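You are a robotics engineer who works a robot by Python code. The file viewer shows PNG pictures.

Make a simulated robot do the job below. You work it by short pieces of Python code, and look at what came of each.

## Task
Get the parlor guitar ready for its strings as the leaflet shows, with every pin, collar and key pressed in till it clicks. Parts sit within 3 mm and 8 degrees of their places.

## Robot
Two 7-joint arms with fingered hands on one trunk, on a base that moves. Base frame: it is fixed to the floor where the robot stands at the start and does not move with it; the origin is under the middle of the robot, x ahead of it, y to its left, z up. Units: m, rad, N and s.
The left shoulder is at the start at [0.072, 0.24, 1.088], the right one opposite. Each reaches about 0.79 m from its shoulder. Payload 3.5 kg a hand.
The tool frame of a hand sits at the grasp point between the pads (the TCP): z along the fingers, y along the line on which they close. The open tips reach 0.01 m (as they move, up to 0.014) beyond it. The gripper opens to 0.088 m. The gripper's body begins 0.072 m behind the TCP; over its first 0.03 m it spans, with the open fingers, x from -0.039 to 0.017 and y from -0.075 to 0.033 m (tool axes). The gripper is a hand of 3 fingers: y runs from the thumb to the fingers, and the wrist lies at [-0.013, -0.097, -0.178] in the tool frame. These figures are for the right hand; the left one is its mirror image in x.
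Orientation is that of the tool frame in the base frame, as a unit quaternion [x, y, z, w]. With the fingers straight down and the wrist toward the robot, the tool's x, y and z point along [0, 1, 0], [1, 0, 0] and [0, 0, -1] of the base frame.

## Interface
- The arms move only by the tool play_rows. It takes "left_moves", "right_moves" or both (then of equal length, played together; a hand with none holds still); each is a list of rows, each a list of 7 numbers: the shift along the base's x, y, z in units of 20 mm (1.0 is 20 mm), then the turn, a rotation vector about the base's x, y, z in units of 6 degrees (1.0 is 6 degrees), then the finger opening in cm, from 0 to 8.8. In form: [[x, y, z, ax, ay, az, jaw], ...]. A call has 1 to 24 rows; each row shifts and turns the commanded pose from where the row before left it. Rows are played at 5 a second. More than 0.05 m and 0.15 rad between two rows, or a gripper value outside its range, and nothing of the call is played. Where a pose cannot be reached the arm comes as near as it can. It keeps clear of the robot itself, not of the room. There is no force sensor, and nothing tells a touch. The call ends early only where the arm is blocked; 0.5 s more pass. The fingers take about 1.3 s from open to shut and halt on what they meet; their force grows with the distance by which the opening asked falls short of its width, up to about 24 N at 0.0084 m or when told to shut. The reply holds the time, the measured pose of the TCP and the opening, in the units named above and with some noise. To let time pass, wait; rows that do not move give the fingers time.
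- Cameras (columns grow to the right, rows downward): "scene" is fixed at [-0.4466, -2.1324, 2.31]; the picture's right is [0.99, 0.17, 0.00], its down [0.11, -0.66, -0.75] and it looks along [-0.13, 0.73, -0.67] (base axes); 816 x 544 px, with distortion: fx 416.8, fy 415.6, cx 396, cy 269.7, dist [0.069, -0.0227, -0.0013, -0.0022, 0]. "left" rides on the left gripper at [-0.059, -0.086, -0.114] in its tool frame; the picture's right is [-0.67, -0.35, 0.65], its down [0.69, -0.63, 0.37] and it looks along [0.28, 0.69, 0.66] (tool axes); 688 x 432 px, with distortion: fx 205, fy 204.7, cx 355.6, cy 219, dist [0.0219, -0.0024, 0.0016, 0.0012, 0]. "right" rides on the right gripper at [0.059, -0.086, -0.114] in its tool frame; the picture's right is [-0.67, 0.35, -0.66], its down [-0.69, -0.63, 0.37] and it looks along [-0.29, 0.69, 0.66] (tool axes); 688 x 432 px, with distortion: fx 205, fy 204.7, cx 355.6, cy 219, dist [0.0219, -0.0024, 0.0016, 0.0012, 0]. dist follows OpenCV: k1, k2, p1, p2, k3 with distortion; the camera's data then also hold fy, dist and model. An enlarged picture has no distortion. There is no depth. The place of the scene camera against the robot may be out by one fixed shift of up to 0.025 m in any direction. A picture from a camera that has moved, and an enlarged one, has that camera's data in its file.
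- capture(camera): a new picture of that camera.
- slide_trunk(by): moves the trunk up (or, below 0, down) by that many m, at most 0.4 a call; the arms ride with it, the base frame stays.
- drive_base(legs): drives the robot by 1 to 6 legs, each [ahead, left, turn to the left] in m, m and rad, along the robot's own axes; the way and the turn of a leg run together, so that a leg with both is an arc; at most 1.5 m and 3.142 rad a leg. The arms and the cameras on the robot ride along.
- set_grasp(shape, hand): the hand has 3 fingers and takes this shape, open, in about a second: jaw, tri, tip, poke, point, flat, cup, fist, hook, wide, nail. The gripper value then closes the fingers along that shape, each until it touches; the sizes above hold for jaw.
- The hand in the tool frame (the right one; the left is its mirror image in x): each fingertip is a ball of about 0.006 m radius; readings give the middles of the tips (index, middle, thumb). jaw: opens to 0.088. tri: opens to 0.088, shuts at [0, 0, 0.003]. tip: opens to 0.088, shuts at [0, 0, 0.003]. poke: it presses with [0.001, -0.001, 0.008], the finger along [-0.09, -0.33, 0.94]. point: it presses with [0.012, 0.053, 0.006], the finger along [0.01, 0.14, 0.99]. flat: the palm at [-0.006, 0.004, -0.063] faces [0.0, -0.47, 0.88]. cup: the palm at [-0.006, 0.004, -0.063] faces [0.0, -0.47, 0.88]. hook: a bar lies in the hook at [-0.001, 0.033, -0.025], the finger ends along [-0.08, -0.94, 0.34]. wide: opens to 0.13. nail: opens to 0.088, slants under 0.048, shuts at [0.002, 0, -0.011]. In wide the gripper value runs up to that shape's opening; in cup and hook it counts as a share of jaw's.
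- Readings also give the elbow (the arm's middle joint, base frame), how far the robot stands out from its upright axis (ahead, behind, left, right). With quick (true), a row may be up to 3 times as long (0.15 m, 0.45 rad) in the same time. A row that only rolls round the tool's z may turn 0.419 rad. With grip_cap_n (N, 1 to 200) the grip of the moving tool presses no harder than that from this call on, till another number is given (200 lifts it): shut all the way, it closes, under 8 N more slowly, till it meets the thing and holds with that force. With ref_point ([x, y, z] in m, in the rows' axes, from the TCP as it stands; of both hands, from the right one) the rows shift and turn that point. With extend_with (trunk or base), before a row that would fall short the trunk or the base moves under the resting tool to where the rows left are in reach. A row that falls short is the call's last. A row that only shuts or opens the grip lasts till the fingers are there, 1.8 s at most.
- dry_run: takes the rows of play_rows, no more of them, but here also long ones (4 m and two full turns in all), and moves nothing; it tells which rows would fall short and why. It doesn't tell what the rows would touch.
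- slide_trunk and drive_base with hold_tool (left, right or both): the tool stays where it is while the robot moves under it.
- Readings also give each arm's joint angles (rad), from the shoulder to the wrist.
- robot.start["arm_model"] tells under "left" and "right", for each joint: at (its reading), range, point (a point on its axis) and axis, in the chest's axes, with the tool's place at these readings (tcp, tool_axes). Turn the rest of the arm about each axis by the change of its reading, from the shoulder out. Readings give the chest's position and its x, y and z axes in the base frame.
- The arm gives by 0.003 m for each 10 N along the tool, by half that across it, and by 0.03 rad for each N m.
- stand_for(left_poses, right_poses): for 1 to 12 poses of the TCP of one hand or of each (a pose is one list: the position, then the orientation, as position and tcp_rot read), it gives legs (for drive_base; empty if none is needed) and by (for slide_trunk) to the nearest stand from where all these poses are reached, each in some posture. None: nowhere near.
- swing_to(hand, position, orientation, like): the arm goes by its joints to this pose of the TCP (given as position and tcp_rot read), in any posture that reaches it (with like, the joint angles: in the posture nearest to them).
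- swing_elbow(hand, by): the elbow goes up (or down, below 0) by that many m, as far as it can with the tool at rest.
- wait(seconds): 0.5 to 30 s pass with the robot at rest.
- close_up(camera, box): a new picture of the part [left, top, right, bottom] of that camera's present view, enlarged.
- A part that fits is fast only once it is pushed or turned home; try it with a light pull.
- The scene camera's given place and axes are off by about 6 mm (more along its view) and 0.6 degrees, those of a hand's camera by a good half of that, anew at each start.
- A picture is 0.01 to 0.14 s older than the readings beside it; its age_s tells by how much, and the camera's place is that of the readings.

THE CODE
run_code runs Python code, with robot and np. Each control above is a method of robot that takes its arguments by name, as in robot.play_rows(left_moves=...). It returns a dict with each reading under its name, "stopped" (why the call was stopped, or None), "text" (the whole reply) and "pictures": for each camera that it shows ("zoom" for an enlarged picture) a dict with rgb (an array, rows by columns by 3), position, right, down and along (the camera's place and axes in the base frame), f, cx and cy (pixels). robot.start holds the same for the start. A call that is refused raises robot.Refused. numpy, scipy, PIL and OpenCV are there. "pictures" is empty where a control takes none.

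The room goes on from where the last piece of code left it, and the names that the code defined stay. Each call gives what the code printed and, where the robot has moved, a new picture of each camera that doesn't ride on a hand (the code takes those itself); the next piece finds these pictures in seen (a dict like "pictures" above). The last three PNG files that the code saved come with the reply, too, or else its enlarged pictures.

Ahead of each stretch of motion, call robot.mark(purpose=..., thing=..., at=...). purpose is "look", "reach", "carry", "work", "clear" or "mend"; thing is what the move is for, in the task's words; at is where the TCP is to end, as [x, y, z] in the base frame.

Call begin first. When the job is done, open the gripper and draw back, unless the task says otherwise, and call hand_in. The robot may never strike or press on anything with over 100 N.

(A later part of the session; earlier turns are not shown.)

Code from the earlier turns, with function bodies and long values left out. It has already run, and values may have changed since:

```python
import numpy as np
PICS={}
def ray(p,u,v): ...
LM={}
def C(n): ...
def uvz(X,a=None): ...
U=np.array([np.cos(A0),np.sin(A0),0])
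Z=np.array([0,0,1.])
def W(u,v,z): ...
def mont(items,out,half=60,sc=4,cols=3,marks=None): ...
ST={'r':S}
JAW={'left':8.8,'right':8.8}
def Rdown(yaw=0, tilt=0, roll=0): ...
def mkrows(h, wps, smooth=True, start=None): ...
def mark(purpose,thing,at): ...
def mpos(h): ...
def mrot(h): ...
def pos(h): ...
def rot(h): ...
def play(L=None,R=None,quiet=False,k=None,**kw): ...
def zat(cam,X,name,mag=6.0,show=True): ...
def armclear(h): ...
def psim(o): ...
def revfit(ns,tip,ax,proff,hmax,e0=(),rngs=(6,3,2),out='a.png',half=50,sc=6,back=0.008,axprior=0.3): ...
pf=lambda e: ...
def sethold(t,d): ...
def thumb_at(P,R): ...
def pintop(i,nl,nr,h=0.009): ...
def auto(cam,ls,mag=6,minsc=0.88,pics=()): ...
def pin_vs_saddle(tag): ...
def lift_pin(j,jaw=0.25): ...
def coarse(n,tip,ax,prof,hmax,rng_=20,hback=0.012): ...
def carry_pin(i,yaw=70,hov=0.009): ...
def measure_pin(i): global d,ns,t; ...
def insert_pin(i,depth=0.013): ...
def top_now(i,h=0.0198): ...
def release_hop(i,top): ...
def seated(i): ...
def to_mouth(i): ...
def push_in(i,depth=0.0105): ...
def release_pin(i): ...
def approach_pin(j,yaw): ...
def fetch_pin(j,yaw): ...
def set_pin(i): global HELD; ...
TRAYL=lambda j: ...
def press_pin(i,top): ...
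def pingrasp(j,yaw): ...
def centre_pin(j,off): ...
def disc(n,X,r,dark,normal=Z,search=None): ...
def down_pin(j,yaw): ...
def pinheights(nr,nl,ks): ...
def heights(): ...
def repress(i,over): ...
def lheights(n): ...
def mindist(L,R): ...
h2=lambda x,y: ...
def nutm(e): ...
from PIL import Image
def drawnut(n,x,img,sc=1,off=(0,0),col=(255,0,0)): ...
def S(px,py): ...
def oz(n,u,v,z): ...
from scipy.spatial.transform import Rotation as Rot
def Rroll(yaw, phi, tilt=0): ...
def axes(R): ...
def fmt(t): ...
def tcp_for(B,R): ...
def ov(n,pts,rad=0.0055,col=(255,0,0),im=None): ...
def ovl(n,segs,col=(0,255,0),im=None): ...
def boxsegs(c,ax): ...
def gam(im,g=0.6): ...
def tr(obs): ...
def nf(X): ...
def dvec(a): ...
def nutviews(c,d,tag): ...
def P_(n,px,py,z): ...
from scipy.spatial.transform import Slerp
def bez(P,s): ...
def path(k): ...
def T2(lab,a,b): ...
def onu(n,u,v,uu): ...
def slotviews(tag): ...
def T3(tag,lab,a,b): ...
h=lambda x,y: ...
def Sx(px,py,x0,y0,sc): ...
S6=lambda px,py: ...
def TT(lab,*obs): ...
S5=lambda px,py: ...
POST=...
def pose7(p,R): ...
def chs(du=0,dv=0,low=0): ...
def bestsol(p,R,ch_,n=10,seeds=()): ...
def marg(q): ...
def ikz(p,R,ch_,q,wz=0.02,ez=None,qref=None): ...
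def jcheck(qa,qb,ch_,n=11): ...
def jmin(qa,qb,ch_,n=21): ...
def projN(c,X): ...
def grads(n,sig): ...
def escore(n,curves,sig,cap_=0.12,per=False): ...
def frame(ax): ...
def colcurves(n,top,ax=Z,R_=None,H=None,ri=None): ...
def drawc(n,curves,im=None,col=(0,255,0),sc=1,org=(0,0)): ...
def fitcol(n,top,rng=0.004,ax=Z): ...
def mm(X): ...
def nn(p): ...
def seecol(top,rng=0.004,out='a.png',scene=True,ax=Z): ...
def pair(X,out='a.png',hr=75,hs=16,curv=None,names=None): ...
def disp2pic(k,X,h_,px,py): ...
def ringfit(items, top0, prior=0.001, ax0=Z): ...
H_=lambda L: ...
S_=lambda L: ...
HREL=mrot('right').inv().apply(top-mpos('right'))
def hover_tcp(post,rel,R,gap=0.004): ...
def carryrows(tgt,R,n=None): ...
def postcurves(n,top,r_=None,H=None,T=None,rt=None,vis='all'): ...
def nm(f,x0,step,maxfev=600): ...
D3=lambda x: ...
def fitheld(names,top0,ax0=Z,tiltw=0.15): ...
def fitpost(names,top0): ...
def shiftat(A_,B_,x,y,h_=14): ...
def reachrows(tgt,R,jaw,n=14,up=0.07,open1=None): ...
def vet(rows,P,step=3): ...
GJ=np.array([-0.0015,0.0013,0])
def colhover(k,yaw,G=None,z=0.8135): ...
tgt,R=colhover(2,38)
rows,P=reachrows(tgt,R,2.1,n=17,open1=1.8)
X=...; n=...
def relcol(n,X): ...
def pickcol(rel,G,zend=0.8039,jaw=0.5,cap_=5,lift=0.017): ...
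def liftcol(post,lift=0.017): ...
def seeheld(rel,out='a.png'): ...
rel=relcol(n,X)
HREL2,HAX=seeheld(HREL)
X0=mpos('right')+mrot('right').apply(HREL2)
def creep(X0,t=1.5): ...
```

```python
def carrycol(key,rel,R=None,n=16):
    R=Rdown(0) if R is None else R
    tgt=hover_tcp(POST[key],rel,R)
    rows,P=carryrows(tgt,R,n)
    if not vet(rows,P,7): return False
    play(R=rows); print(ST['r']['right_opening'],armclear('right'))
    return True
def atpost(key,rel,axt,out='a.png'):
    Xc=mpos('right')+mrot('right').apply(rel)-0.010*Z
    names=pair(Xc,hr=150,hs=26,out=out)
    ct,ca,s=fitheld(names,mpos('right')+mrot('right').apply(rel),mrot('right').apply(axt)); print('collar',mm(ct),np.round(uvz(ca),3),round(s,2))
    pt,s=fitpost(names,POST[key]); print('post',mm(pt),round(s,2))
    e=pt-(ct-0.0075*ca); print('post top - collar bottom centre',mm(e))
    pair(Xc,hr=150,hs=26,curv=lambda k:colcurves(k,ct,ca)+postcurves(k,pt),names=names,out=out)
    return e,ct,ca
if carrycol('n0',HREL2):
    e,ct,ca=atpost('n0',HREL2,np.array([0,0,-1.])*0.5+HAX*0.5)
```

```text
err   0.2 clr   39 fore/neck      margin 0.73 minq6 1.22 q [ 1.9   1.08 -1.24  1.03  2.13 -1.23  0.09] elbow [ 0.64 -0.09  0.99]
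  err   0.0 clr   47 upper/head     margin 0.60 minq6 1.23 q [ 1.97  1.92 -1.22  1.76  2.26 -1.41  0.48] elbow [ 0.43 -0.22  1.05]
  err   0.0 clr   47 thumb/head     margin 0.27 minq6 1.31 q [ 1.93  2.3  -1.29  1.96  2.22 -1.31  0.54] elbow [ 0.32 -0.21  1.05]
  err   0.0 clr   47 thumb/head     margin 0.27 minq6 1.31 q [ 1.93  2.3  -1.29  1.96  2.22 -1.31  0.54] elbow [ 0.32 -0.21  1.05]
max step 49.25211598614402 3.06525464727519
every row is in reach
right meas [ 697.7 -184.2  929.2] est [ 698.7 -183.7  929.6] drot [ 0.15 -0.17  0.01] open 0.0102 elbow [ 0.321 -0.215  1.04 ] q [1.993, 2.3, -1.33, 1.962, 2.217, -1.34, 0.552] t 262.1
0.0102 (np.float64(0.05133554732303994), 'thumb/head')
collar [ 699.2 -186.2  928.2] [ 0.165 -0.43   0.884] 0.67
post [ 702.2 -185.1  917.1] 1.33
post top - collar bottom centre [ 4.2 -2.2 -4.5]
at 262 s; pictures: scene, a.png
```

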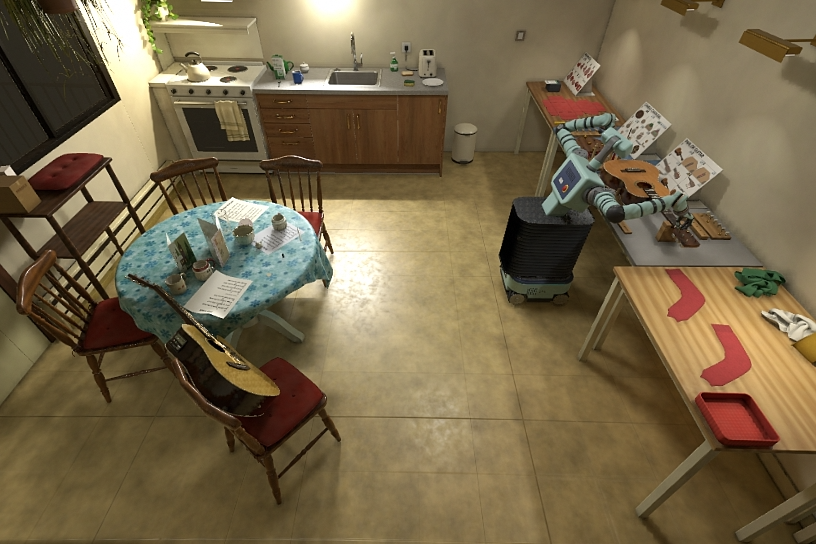

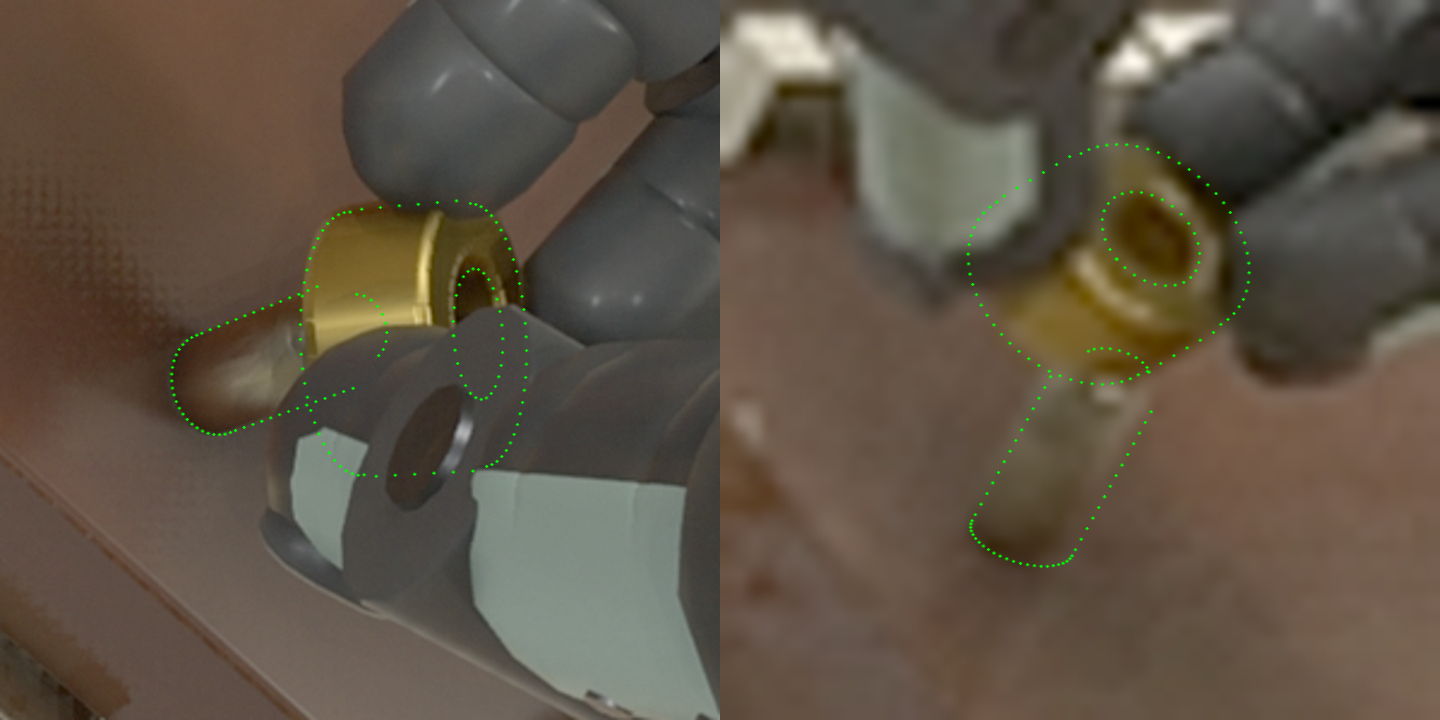

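```python
def rotb(a,b):
    v=np.cross(a,b); s=np.linalg.norm(v); return Rot.from_rotvec(v/s*np.arctan2(s,a@b)) if s>1e-9 else Rot.identity()
def alignover(e,ct,ca,gap=0.0025,frac=1.0):
    dR=rotb(ca,Z); dR=Rot.from_rotvec(dR.as_rotvec()*frac)
    b=ct-0.0075*ca; relb=b-mpos('right')
    goal=b+e+gap*Z
    d=(goal-dR.apply(relb))-mpos('right')
    return d,dR*rot('right')
d,Rn=alignover(e,ct,ca)
relc=mrot('right').inv().apply(ct-mpos('right')); axc=mrot('right').inv().apply(ca)
rows=mkrows('right',[dict(d=d,R=Rn,n=4)],smooth=False)
mark('carry','collar',pos('right')+d-0.012*Z)
play(R=rows); print(ST['r']['right_opening'],ST['r']['right_fingertips'])
e,ct,ca=atpost('n0',relc,axc)
```

```text
right meas [ 699.6 -183.5  927.3] est [ 700.9 -182.8  927. ] drot [ 0.12 -0.13 -0.32] open 0.0102 elbow [ 0.298 -0.206  1.041] q [1.96, 2.365, -1.314, 2.293, 1.604, -1.237, 0.768] t 263.4
0.0102 [[0.0051, 0.0094, 0.0024], [-0.0084, 0.0085, 0.0024], [-0.0012, -0.0097, 0.0019]]
collar [ 703.  -187.7  926.5] [ 0.018 -0.047  0.995] 0.68
post [ 701.7 -185.4  917.1] 1.25
post top - collar bottom centre [-1.2  1.9 -2. ]
at 263 s; pictures: scene, a.png
```

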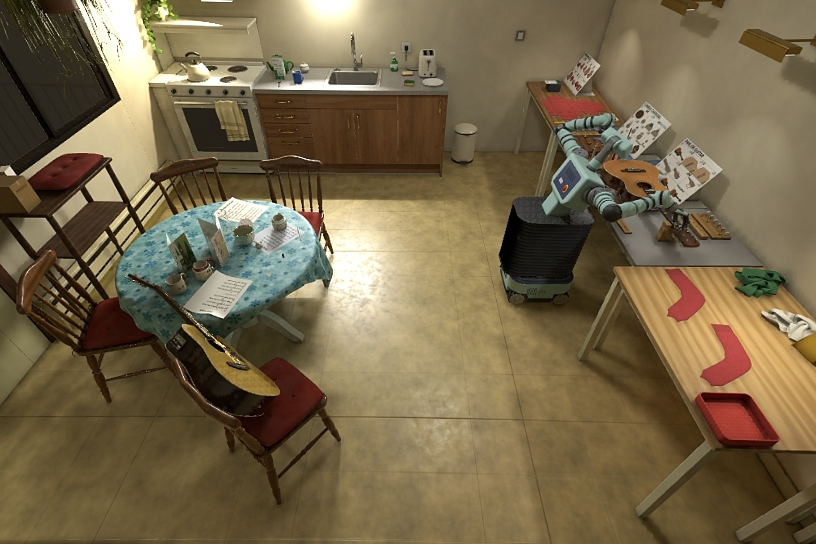

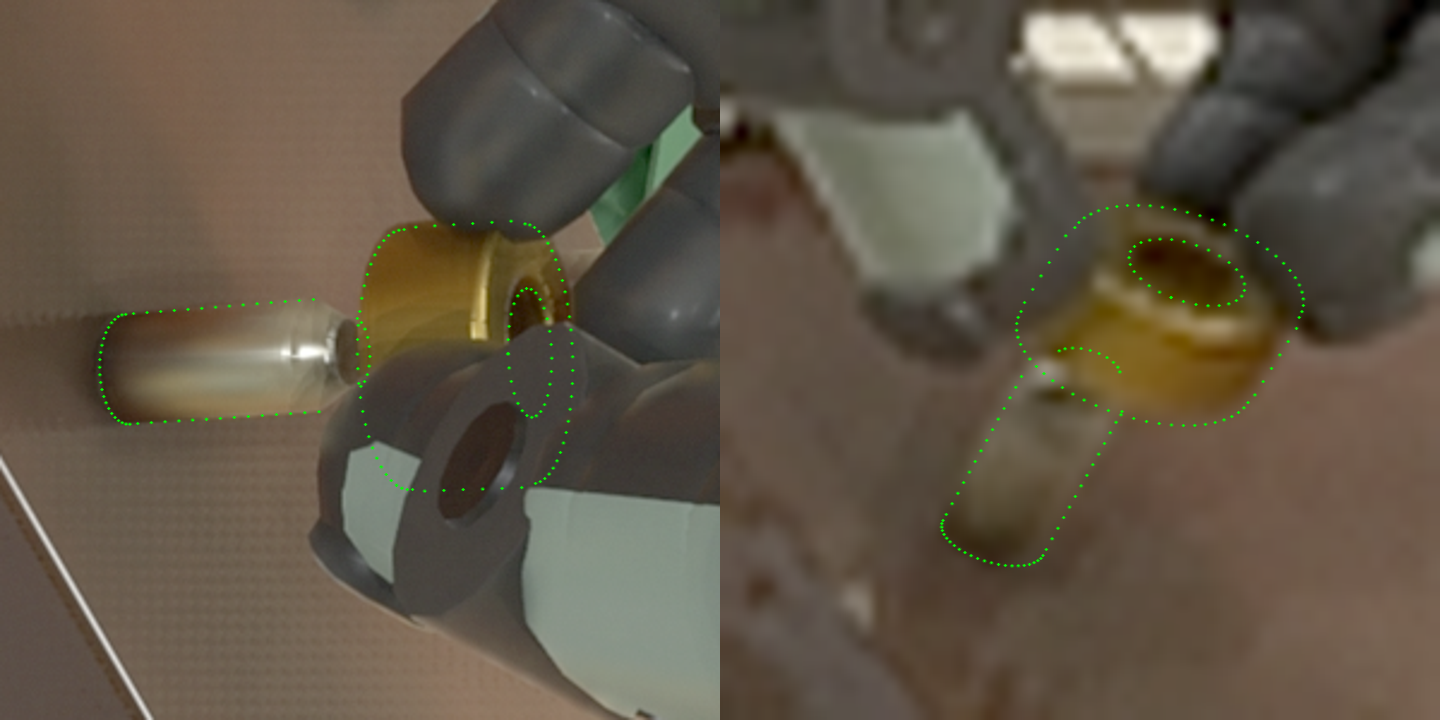

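```python
eh=e*np.array([1,1,0])
rows=mkrows('right',[dict(d=eh*1.05,n=1),dict(d=-0.012*Z,n=4)],smooth=False)
play(R=rows); print(ST['r']['right_opening'],ST['r']['right_fingertips'])
Xc=POST['n0']-0.004*Z
names=pair(Xc,hr=150,hs=26)
```

```text
right meas [ 699.8 -178.8  915. ] est [ 699.3 -181.   915.1] drot [ 0.09 -0.1  -0.24] open 0.0083 elbow [ 0.297 -0.207  1.043] q [1.944, 2.372, -1.342, 2.323, 1.553, -1.204, 0.798] t 264.9
0.0083 [[0.0051, 0.0094, 0.0024], [-0.0084, 0.0085, 0.0024], [-0.0012, -0.0097, 0.0019]]
at 265 s; pictures: scene, a.png
```

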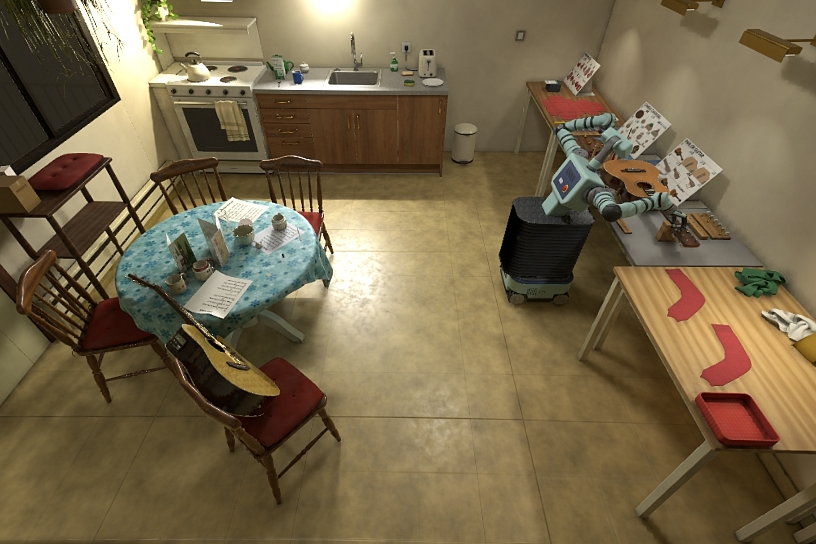

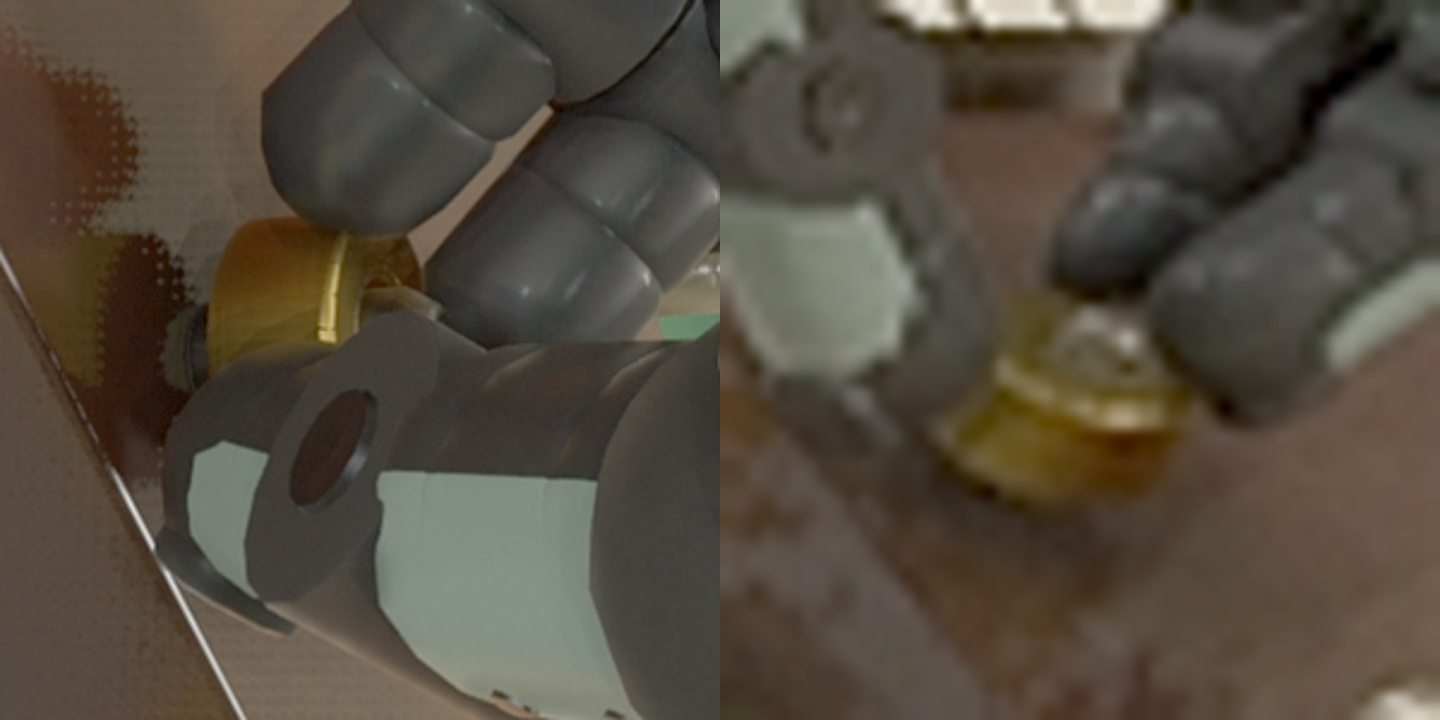

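```python
GP=np.array([-0.0012,0.0014,0])
def presspose(key,G,z=0.9215,R=None):
    R=Rdown(0) if R is None else R
    t=POST[key]-R.apply(G); t[2]=z; return t,R
t,R=presspose('n0',GP)
rows=mkrows('right',[dict(d=0*Z,jaw=1.9,n=1),dict(p=t,R=R,n=4)],smooth=False)
play(R=rows)
def oncheck(key,out='a.png'):
    Xc=POST[key]-0.007*Z
    names=pair(Xc,hr=150,hs=26,out=out)
    ct,ca,s=fitheld(names,POST[key]-0.0062*Z,tiltw=3)
    n,m=names
    def tipc(k,top):
        e1,e2=frame(Z); a=np.linspace(0,2*np.pi,24)
        d=np.array(C(k)['position'])-top; a0=np.arctan2(d@e2,d@e1); b=a0+np.linspace(0.5*np.pi,1.5*np.pi,14)
        return [(top+0.00175*(np.cos(a)[:,None]*e1+np.sin(a)[:,None]*e2),1),(top-0.0027*Z+0.003*(np.cos(b)[:,None]*e1+np.sin(b)[:,None]*e2),0.3)]
    hs=np.arange(0.003,0.0085,0.0001); sc=[escore(n,tipc(n,ct+h_*Z),1.2,0.35) for h_ in hs]; h_=hs[int(np.argmax(sc))]
    rel=mrot('right').inv().apply(ct-mpos('right'))
    print('collar',mm(ct),np.round(uvz(ca),3),round(s,2),'post proud by',round(h_*1000,1),'in tool',np.round(rel*1000,1))
    pair(Xc,hr=150,hs=26,curv=lambda k:colcurves(k,ct,ca)+tipc(k,ct+h_*Z)[:1],names=names,out=out)
    return rel
rel=oncheck('n0')
```

```text
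right meas [ 697.9 -186.5  921.9] est [ 699.6 -184.   921.5] drot [-0.06  0.25  0.49] open 0.0182 elbow [ 0.32  -0.213  1.04 ] q [1.986, 2.299, -1.356, 1.967, 2.199, -1.309, 0.529] t 267.2
collar [ 701.4 -185.   910.9] [-0.008  0.035  0.999] 0.87 post proud by 5.9 in tool [ 1.5  3.5 11. ]
at 267 s; pictures: scene, a.png
```

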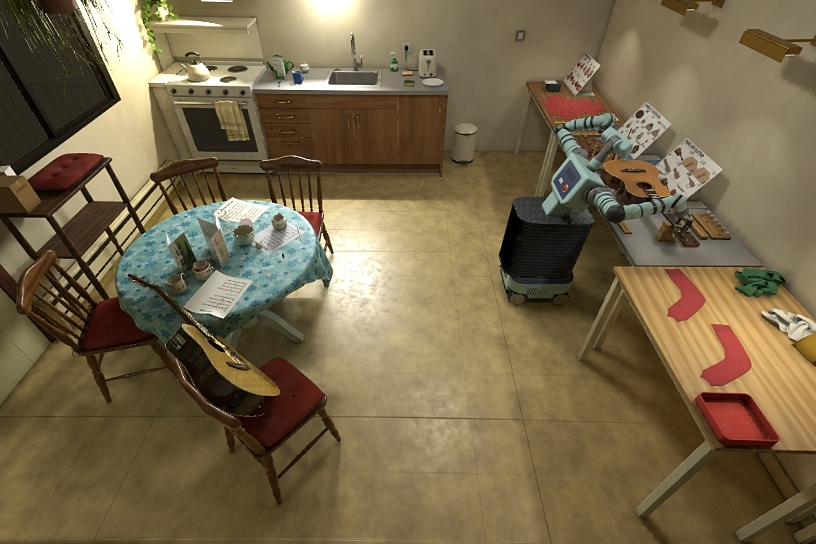

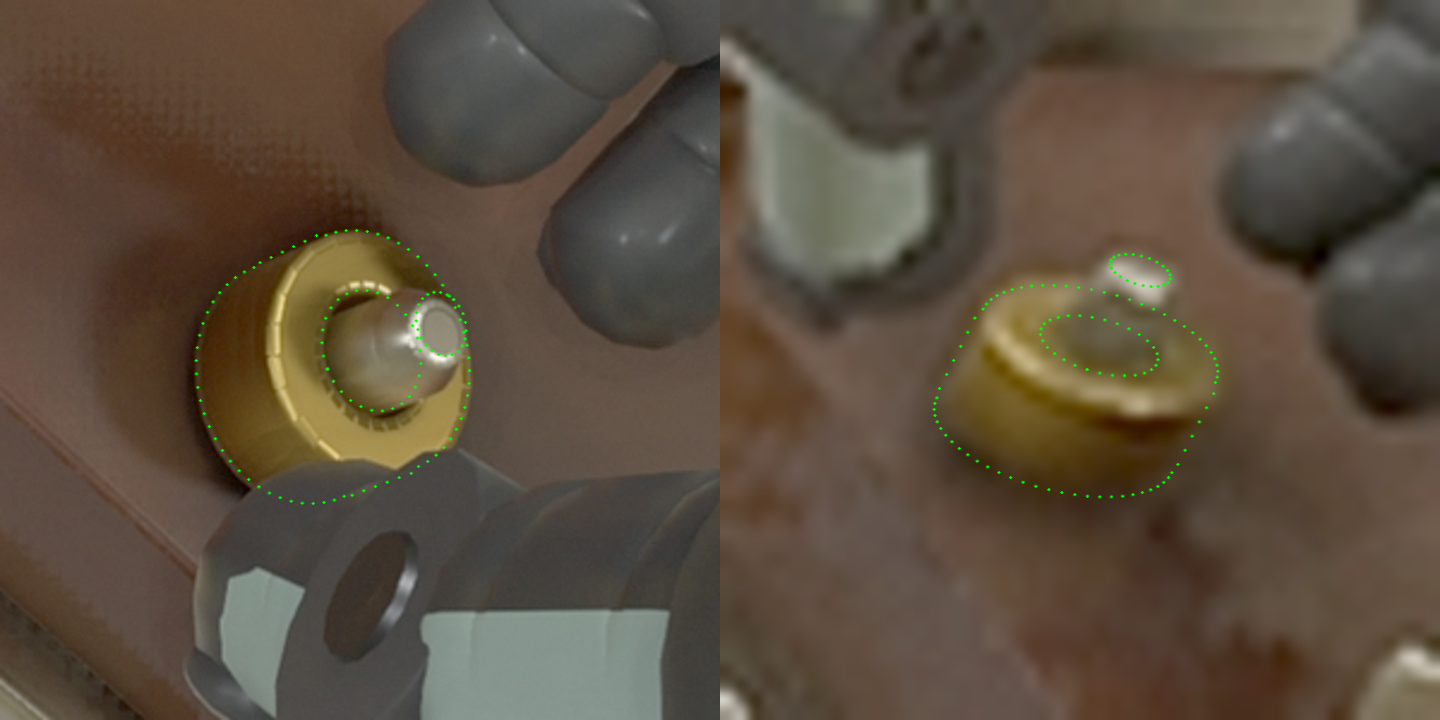

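```python
def presscol(rel,G,jaw=0.15,zdown=0.9085,jopen=1.9,k=0.9):
    d=mrot('right').apply(np.array([rel[0]-G[0],rel[1]-G[1],0]))*k; d[2]=0
    z0=pos('right')[2]
    mark('work','collar',pos('right')+d-0.005*Z)
    rows=mkrows('right',[dict(d=d,jaw=jaw,n=1),dict(d=(0.917-z0)*Z,n=1),dict(d=(zdown-0.917)*Z,n=2),dict(d=0*Z,n=1)],smooth=False)
    play(R=rows,k=0,grip_cap_n=5); print('pressed: give',round(1000*(mpos('right')[2]-pos('right')[2]),1),ST['r']['right_opening'],ST['r']['right_fingertips'])
    mark('clear','collar',pos('right')+0.016*Z)
    rows=mkrows('right',[dict(d=0.009*Z,n=1),dict(d=0.007*Z,jaw=jopen,n=1)],smooth=False)
    play(R=rows,k=0.3)
presscol(rel,GP)
rel=oncheck('n0',out='a.png')
rel_=oncheck('f0',out='b.png')
```

```text
right meas [ 701.2 -181.2  913.2] est [ 701.1 -182.2  908.5] drot [-0.32 -0.2   0.12] open 0.0023 elbow [ 0.321 -0.216  1.044] q [1.972, 2.295, -1.377, 1.986, 2.162, -1.26, 0.532] t 268.5
pressed: give 4.7 0.0023 [[0.0053, 0.003, 0.004], [-0.0087, 0.0079, 0.0028], [0.0009, -0.0079, 0.002]]
right meas [ 700.2 -181.1  923.7] est [ 701.1 -182.2  924.5] drot [-0.15 -0.05  0.21] open 0.0155 elbow [ 0.317 -0.214  1.044] q [1.969, 2.292, -1.339, 1.969, 2.197, -1.307, 0.541] t 269.4
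collar [ 701.5 -185.9  911.6] [-0.     0.034  0.999] 0.63 post proud by 6.5 in tool [-4.8  1.3 12.1]
collar [ 746.  -186.2  910.9] [-0.038  0.002  0.999] 0.53 post proud by 3.6 in tool [-5.4 45.8 12.8]
at 269 s; pictures: scene, a.png, b.png
```

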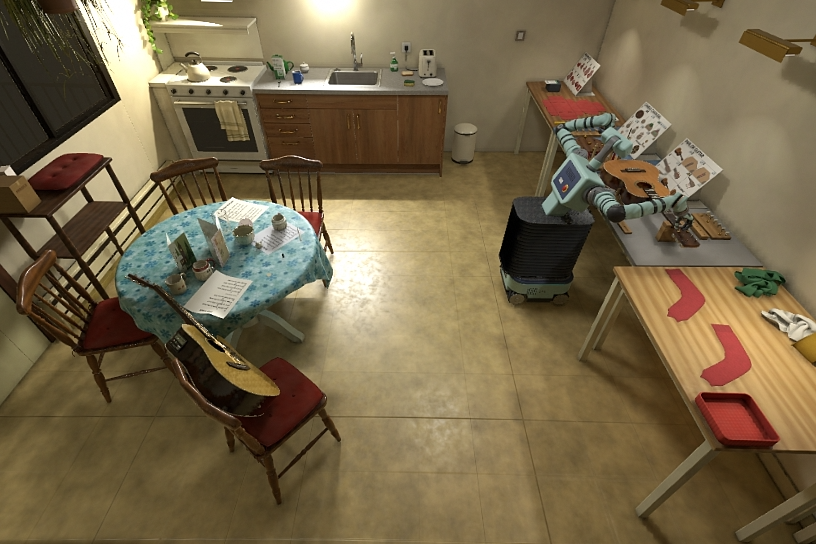

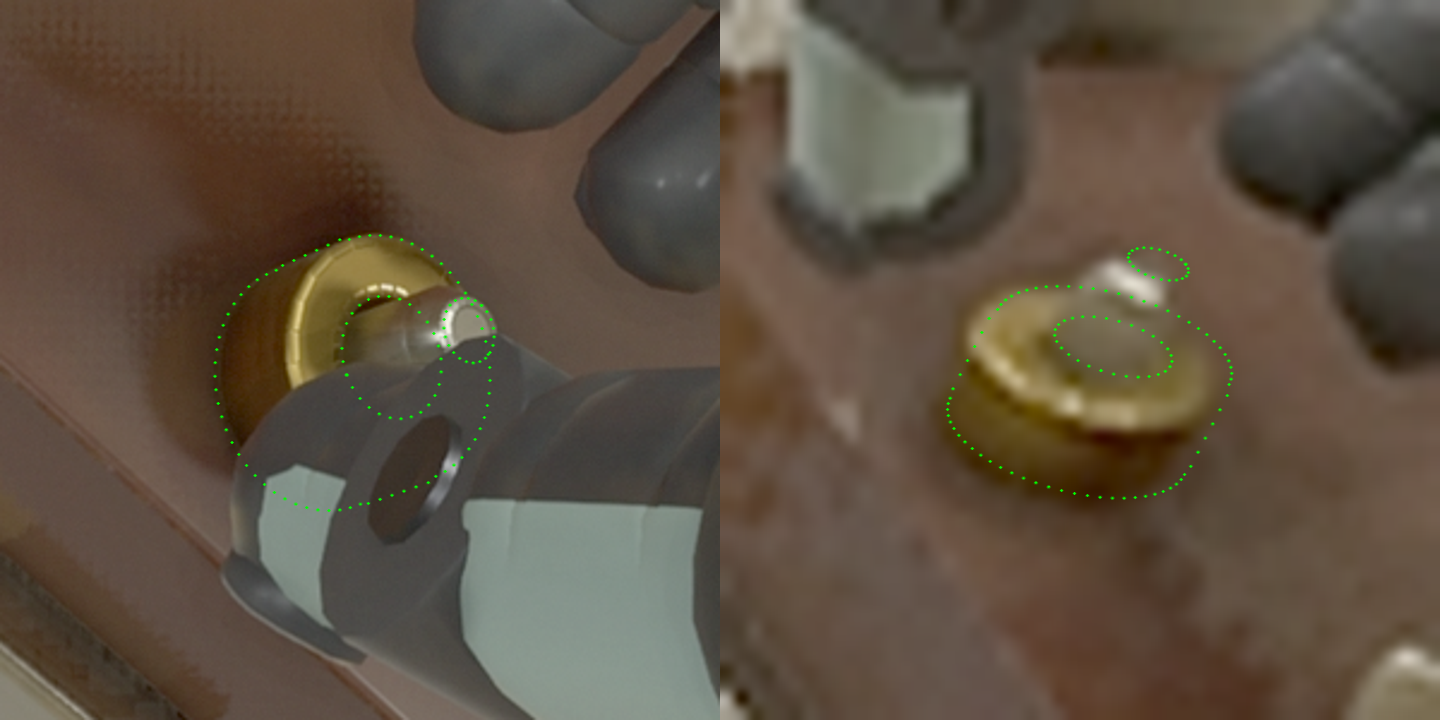

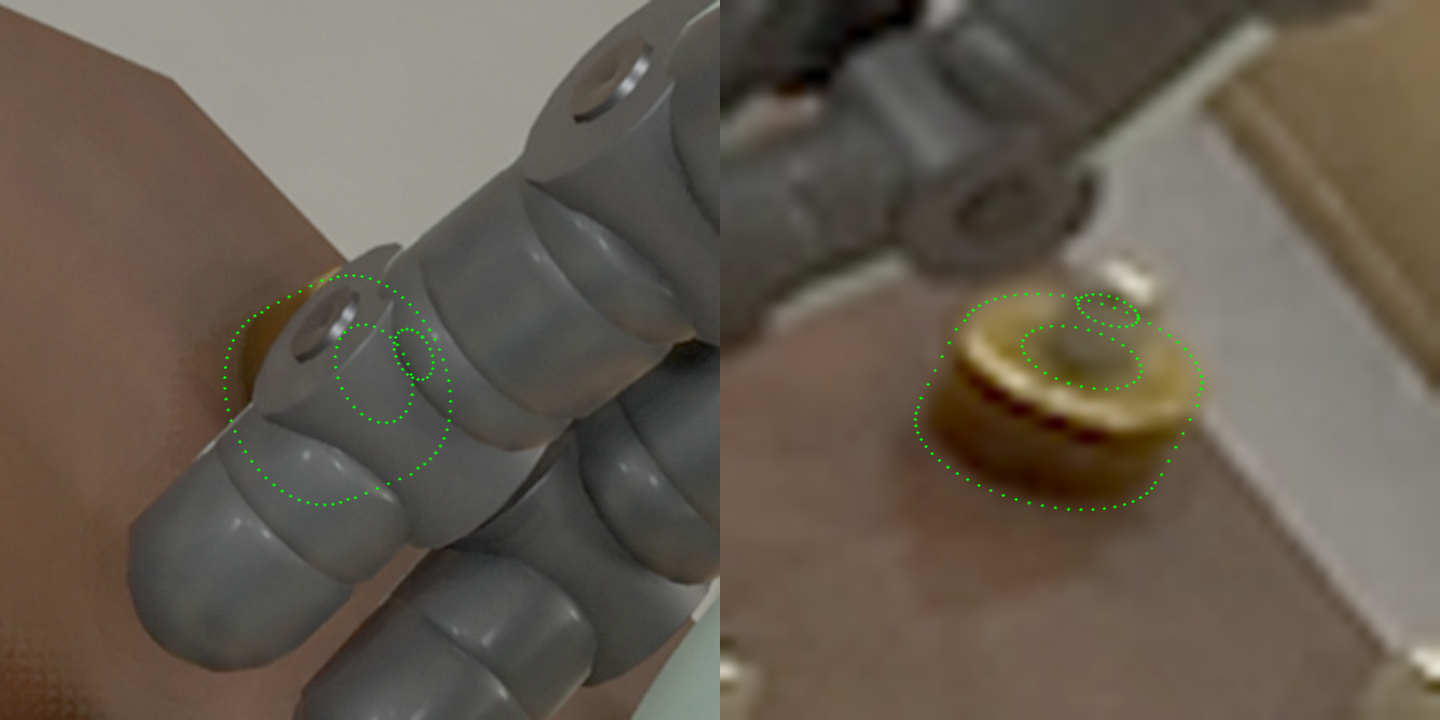

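```python
def proud(n,key,show=None):
    top=POST[key]-0.0065*Z
    def cv(t):
        e1,e2=frame(Z); d=np.array(C(n)['position'])-t; a0=np.arctan2(d@e2,d@e1); a=a0+np.linspace(-np.pi/2,np.pi/2,24)
        cc=colcurves(n,t); return [cc[0],cc[1],cc[3],cc[4],(t-0.0003*Z+0.0069*(np.cos(a)[:,None]*e1+np.sin(a)[:,None]*e2),0.7)]
    g=np.arange(-4,4.1,0.8); _,a,b=max((escore(n,cv(top+D3([a,b,0])),3.0,0.35),a,b) for a in g for b in g)
    x,s=nm(lambda x:-escore(n,cv(top+D3([x[0],x[1],0])),1.3,0.35),[a,b],[.3,.3]); ct=top+D3([x[0],x[1],0])
    e1,e2=frame(Z); aa=np.linspace(0,2*np.pi,30); ring=lambda t,r:t+r*(np.cos(aa)[:,None]*e1+np.sin(aa)[:,None]*e2)
    d=np.array(C(n)['position'])-ct; side=np.cross(Z,d); side/=np.linalg.norm(side)
    f=lambda y:-escore(n,[(ring(ct+0.001*(y[0]*Z+y[1]*side),0.00155),1)],1.0,0.5)
    _,h0,s0=min((f([h_,s_]),h_,s_) for h_ in np.arange(4.5,8,0.2) for s_ in (-0.4,0,0.4))
    y,s2=nm(f,[h0,s0],[.1,.1])
    uv=projN(C(n),ct); a,b=int(uv[0])-80,int(uv[1])-80
    im=np.array(Image.fromarray(gam(PICS[n]['rgb'],0.6)).crop((a,b,a+160,b+160)).resize((480,480),Image.BICUBIC))
    im=drawc(n,cv(ct)+[(ring(ct+0.001*(y[0]*Z+y[1]*side),0.00155),1)],im,sc=3,org=(a,b))
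    print(n,key,'proud',np.round(y,2),round(s,2),round(s2,2))
    return im
ks=[k for k in PICS if k[0]=='r' and k[1:].isdigit() and int(k[1:])>300]
for k in ks: print(k,mm(np.array(C(k)['position'])),end='; ')
```

```text
r301 [901.6  92.2 926.9]; r303 [901.6  92.2 926.9]; r305 [900.9  92.5 920.8]; r307 [899.3  91.8 936.7]; r309 [899.3  91.8 936.7]; r311 [ 659.8 -122.6 1042.4]; r313 [ 659.9 -121.5 1032.1]; r315 [ 660.3 -120.  1027.1]; r317 [ 657.8 -120.3 1030.8]; r319 [ 660.6 -119.9 1029.8]; r321 [ 658.6 -120.4 1029.6]; r323 [ 659.6 -120.5 1024.7]; r325 [ 658.9 -121.  1027.1]; r327 [ 658.6 -119.8 1026.3]; r329 [ 659.4 -120.  1027.6]; r331 [890.6  62.1 926.2]; r333 [887.1  59.4 936.2]; r335 [887.1  59.4 936.2]; r336 [886.9  59.4 936.1]; r337 [ 611.  -121.6 1044.7]; r339 [598.  -81.3 989. ]; r341 [597.2 -78.9 976.4]; r343 [ 610.4 -123.1 1037.6]; r345 [ 614.3 -121.2 1039.4]; r347 [ 614.3 -121.2 1039.4];
at 269 s; pictures: none, as the robot has not moved
```

```python
ims=[proud('r315','f0'),proud('r319','f0'),proud('r323','f0'),proud('r343','n0'),proud('r345','n0')]
ims.append(ims[0]*0)
Image.fromarray(np.vstack([np.hstack(ims[:3]),np.hstack(ims[3:])])).save('a.png')
```

```text
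r315 f0 proud [5.93 0.3 ] 0.38 0.52
r319 f0 proud [6.7  0.15] 0.41 0.37
r323 f0 proud [ 6.92 -0.07] 0.36 0.51
r343 n0 proud [5.84 0.06] 0.55 0.43
r345 n0 proud [ 6.6  -0.37] 0.36 0.31
at 269 s; pictures: a.png
```

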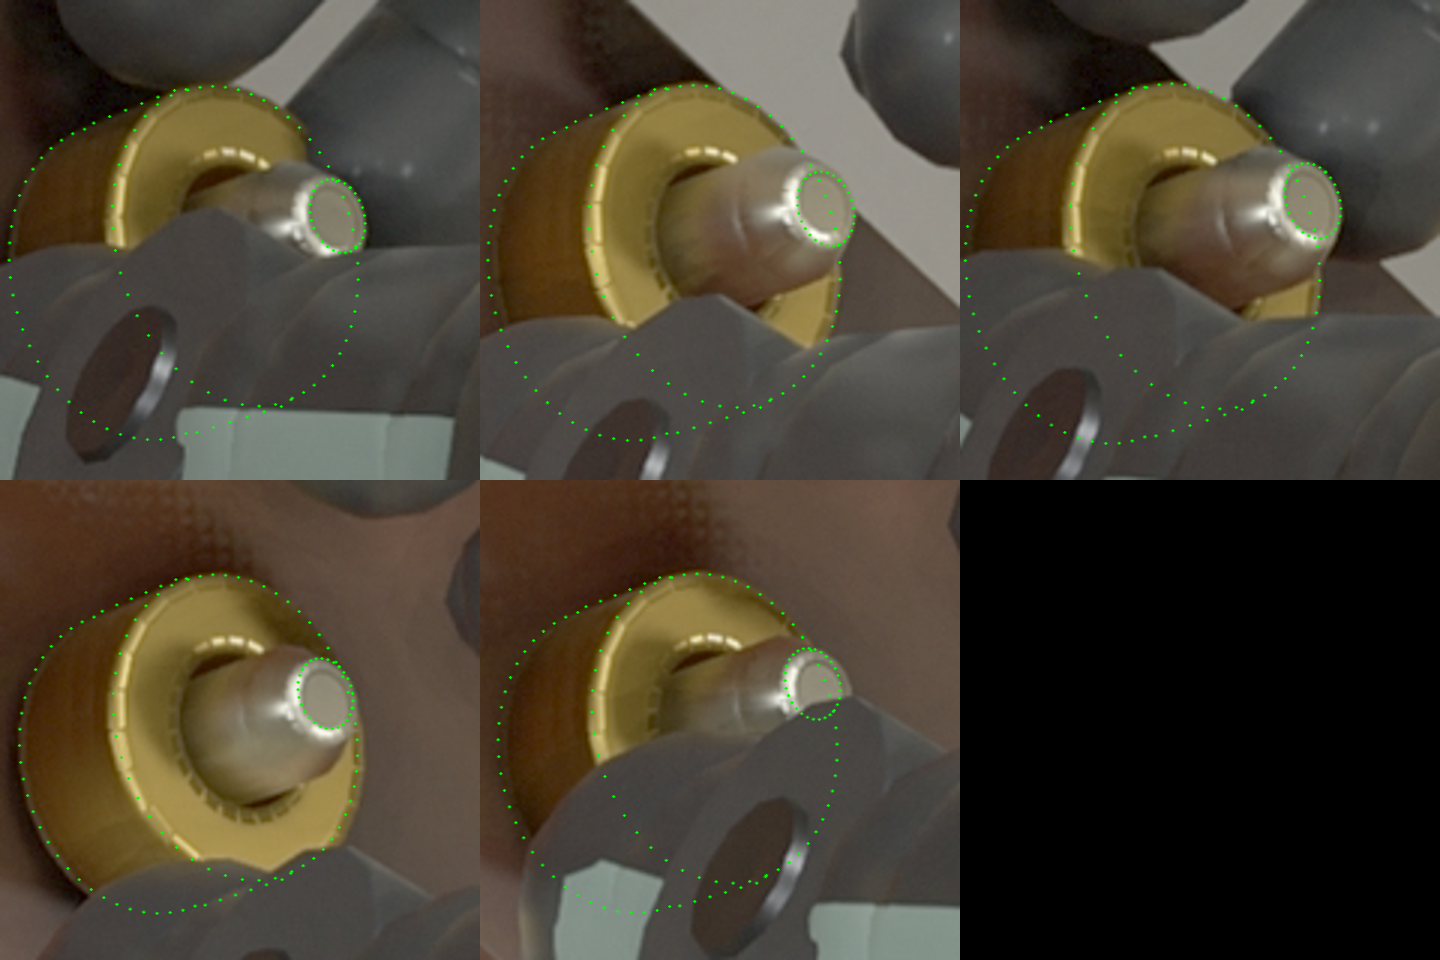

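```python
GT=np.array([0.0012,0.0003,0])
tgt,R=colhover(4,17,GT,z=0.848)
def reachrows(tgt,R,jaw,n=16,up=0.06,open1=None,drop=0.06):
    p0=pos('right'); ctrl=[p0,p0+0.03*Z,p0+up*Z+0.35*(tgt-p0)*np.array([1,1,0]),tgt+drop*Z-0.03*U,tgt]
    tt=np.linspace(0,1,201); pts=np.array([bez(ctrl,s) for s in tt]); L=np.r_[0,np.cumsum(np.linalg.norm(np.diff(pts,axis=0),axis=1))]
    ss=np.linspace(0,1,n+1)[1:]; ss=ss*ss*(3-2*ss)*0.75+ss*0.25; ss=np.interp(ss*L[-1],L,tt)
    sl_=Slerp([0,1],Rot.concatenate([rot('right'),R]))
    P=[(bez(ctrl,s),sl_(min(1,max(0,(s-0.1)/0.8)))) for s in ss]
    wp=([dict(d=0*Z,jaw=open1,n=1)] if open1 else [])+[dict(p=p,R=R_,n=1,jaw=jaw) for p,R_ in P]
    return mkrows('right',wp,smooth=False),P
rows,P=reachrows(tgt,R,JAW['right'],n=15)
if vet(rows,P,6):
    mark('reach','collar',LM['col4'])
    play(R=rows); print(armclear('right'))
    r=robot.set_grasp(shape='tip',hand='right'); ST['r']=r; JAW['right']=8.8
    X,n=seecol(LM['col4'])
```

```text
err   0.0 clr   51 thumb/head     margin 0.32 minq6 1.34 q [ 1.97  2.2  -1.27  1.92  2.21 -1.38  0.6 ] elbow [ 0.35 -0.22  1.05]
  err   0.0 clr   57 thumb/head     margin 0.42 minq6 1.37 q [ 1.99  1.57 -1.24  1.57  2.03 -1.41  0.73] elbow [ 0.53 -0.18  1.04]
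  err   0.0 clr   45 upper/neck     margin 0.85 minq6 1.25 q [ 1.94  0.98 -1.24  0.9   1.92 -1.25  0.42] elbow [ 0.65 -0.06  1.  ]
  err   0.0 clr   39 upper/neck     margin 0.82 minq6 1.23 q [ 1.93  0.95 -1.24  0.86  1.92 -1.23  0.39] elbow [ 0.66 -0.06  0.99]
max step 39.6635585806769 1.6548336080509785
every row is in reach
right meas [1022.3   52.2  848.1] est [1022.1   51.9  848. ] drot [ 0.24  0.1  -0.01] open 0.0173 elbow [ 0.653 -0.059  0.991] q [1.937, 0.976, -1.225, 0.887, 1.915, -1.25, 0.412] t 272.8
(np.float64(0.03693570073077796), 'upper/neck')
collar [1022.9   51.7  804.2] score 0.77 in tool [-0.7  0.8 44.2]
at 274 s; pictures: scene, a.png
```

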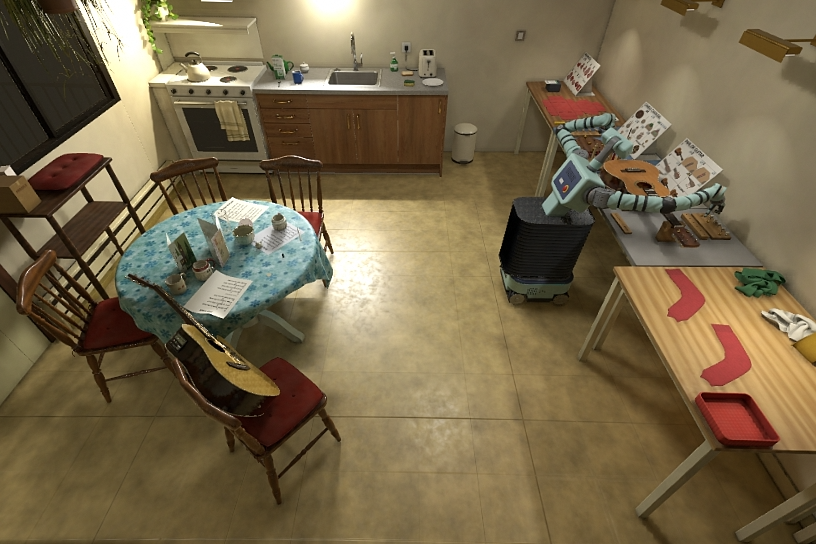

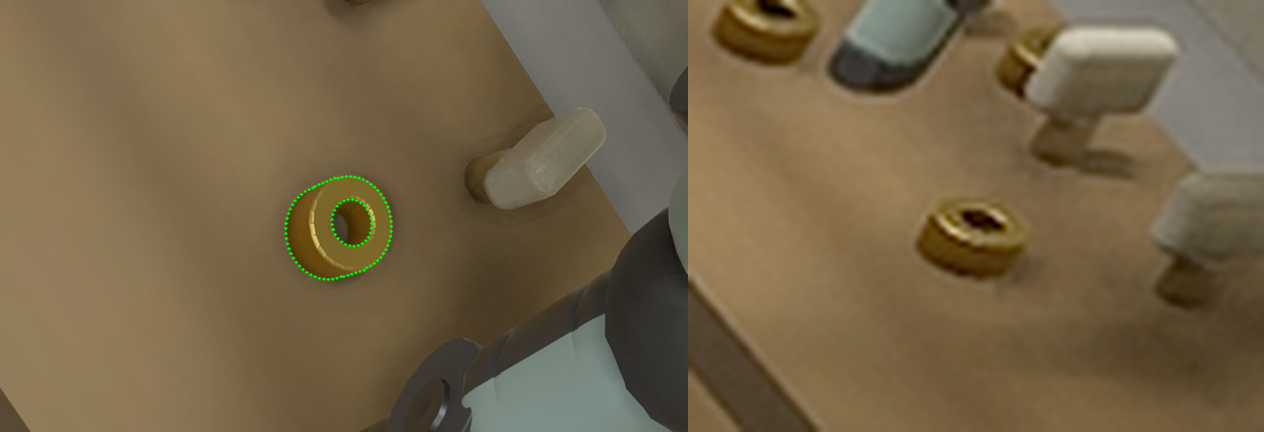

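```python
d=mrot('right').apply(np.array([-0.0007-GT[0],0.0008-GT[1],0])); d[2]=0
z0=pos('right')[2]
rows=mkrows('right',[dict(d=d*0.7-0.008*Z,jaw=2.2,n=4),dict(d=(0.8135-z0+0.008)*Z,n=3)],smooth=False)
play(R=rows); print(ST['r']['right_fingertips'],ST['r']['right_opening'],armclear('right'))
X,n=seecol(LM['col4'])
print(np.round(relcol(n,X)*1000,1))
names=pair(X+0.005*Z,hr=200,hs=45,out='b.png')
```

```text
right meas [1022.5   50.7  814.2] est [1022.9   51.   813.5] drot [-0.09  0.02 -0.  ] open 0.0207 elbow [ 0.651 -0.067  0.973] q [1.873, 0.979, -1.225, 0.922, 1.866, -1.175, 0.405] t 275.6
[[0.0, 0.0163, 0.0022], [-0.0071, -0.0024, -0.0407], [0.0, -0.0175, 0.0027]] 0.0207 (np.float64(0.022944606133267716), 'upper/neck')
collar [1022.4   52.6  804.2] score 0.64 in tool [ 1.9  0.4 10. ]
[2.  0.2 9.7]
at 276 s; pictures: scene, a.png, b.png
```

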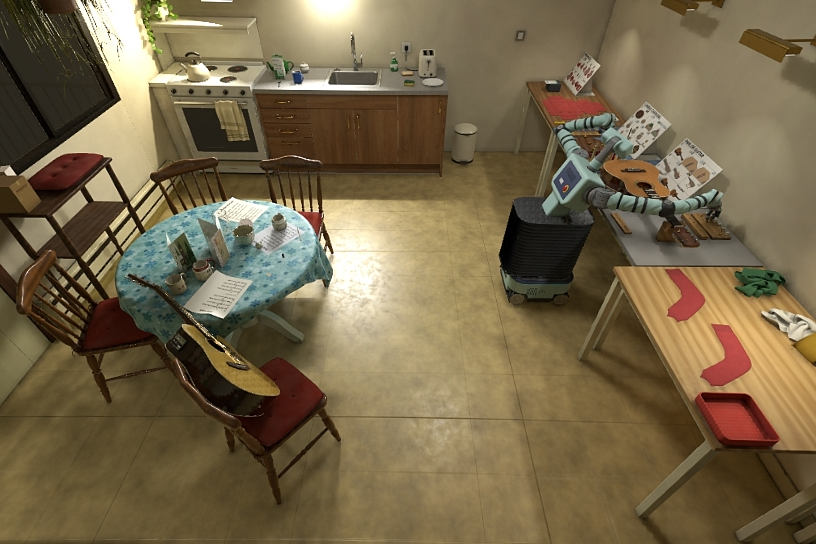

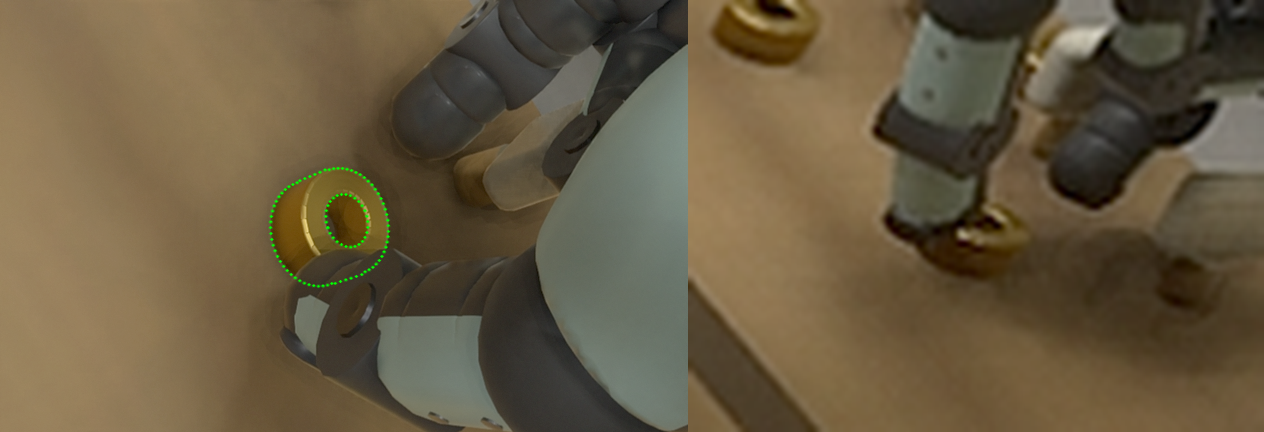

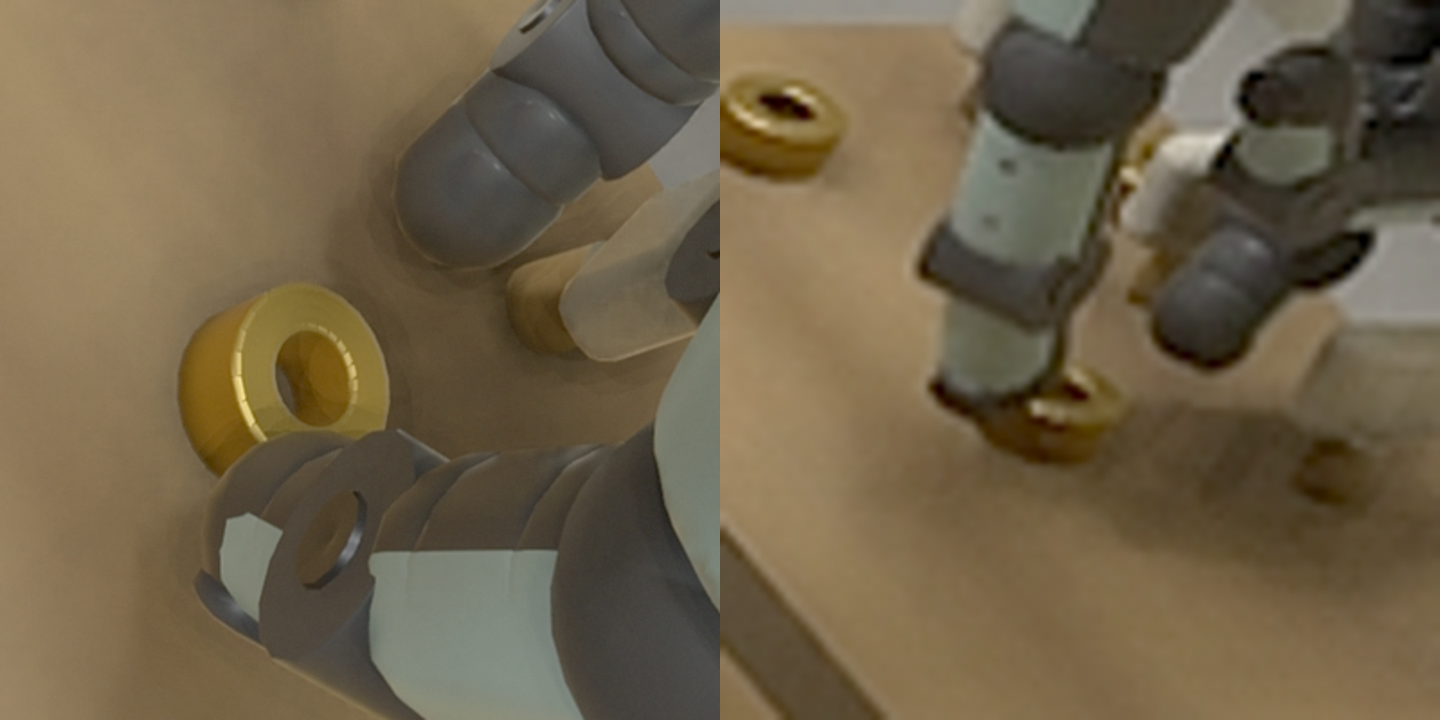

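```python
def intool(n,u,v,zt):
    o,d=ray(C(n),u,v); Ri=mrot('right').inv(); ot=Ri.apply(o-mpos('right')); dt=Ri.apply(d); return ot+dt*(zt-ot[2])/dt[2]
print(n)
for zt in (0.0005,0.0013,0.0022):
    print(zt,'index',np.round(intool(n,431,121,zt)*1000,1),'thumb',np.round(intool(n,334,299,zt)*1000,1))
PICS['tmp']=dict(PICS[n]); PICS['tmp']['rgb']=gam(PICS[n]['rgb'],0.5)
mont([('tmp',440,115),('tmp',335,300)],'a.png',half=70,sc=5,cols=2)
```

```text
r351
0.0005 index [ 2.3 14.   0.5] thumb [  3.4 -15.4   0.5]
0.0013 index [ 1.9 14.7  1.3] thumb [  3.  -14.9   1.3]
0.0022 index [ 1.4 15.5  2.2] thumb [  2.5 -14.4   2.2]
at 276 s; pictures: a.png
```

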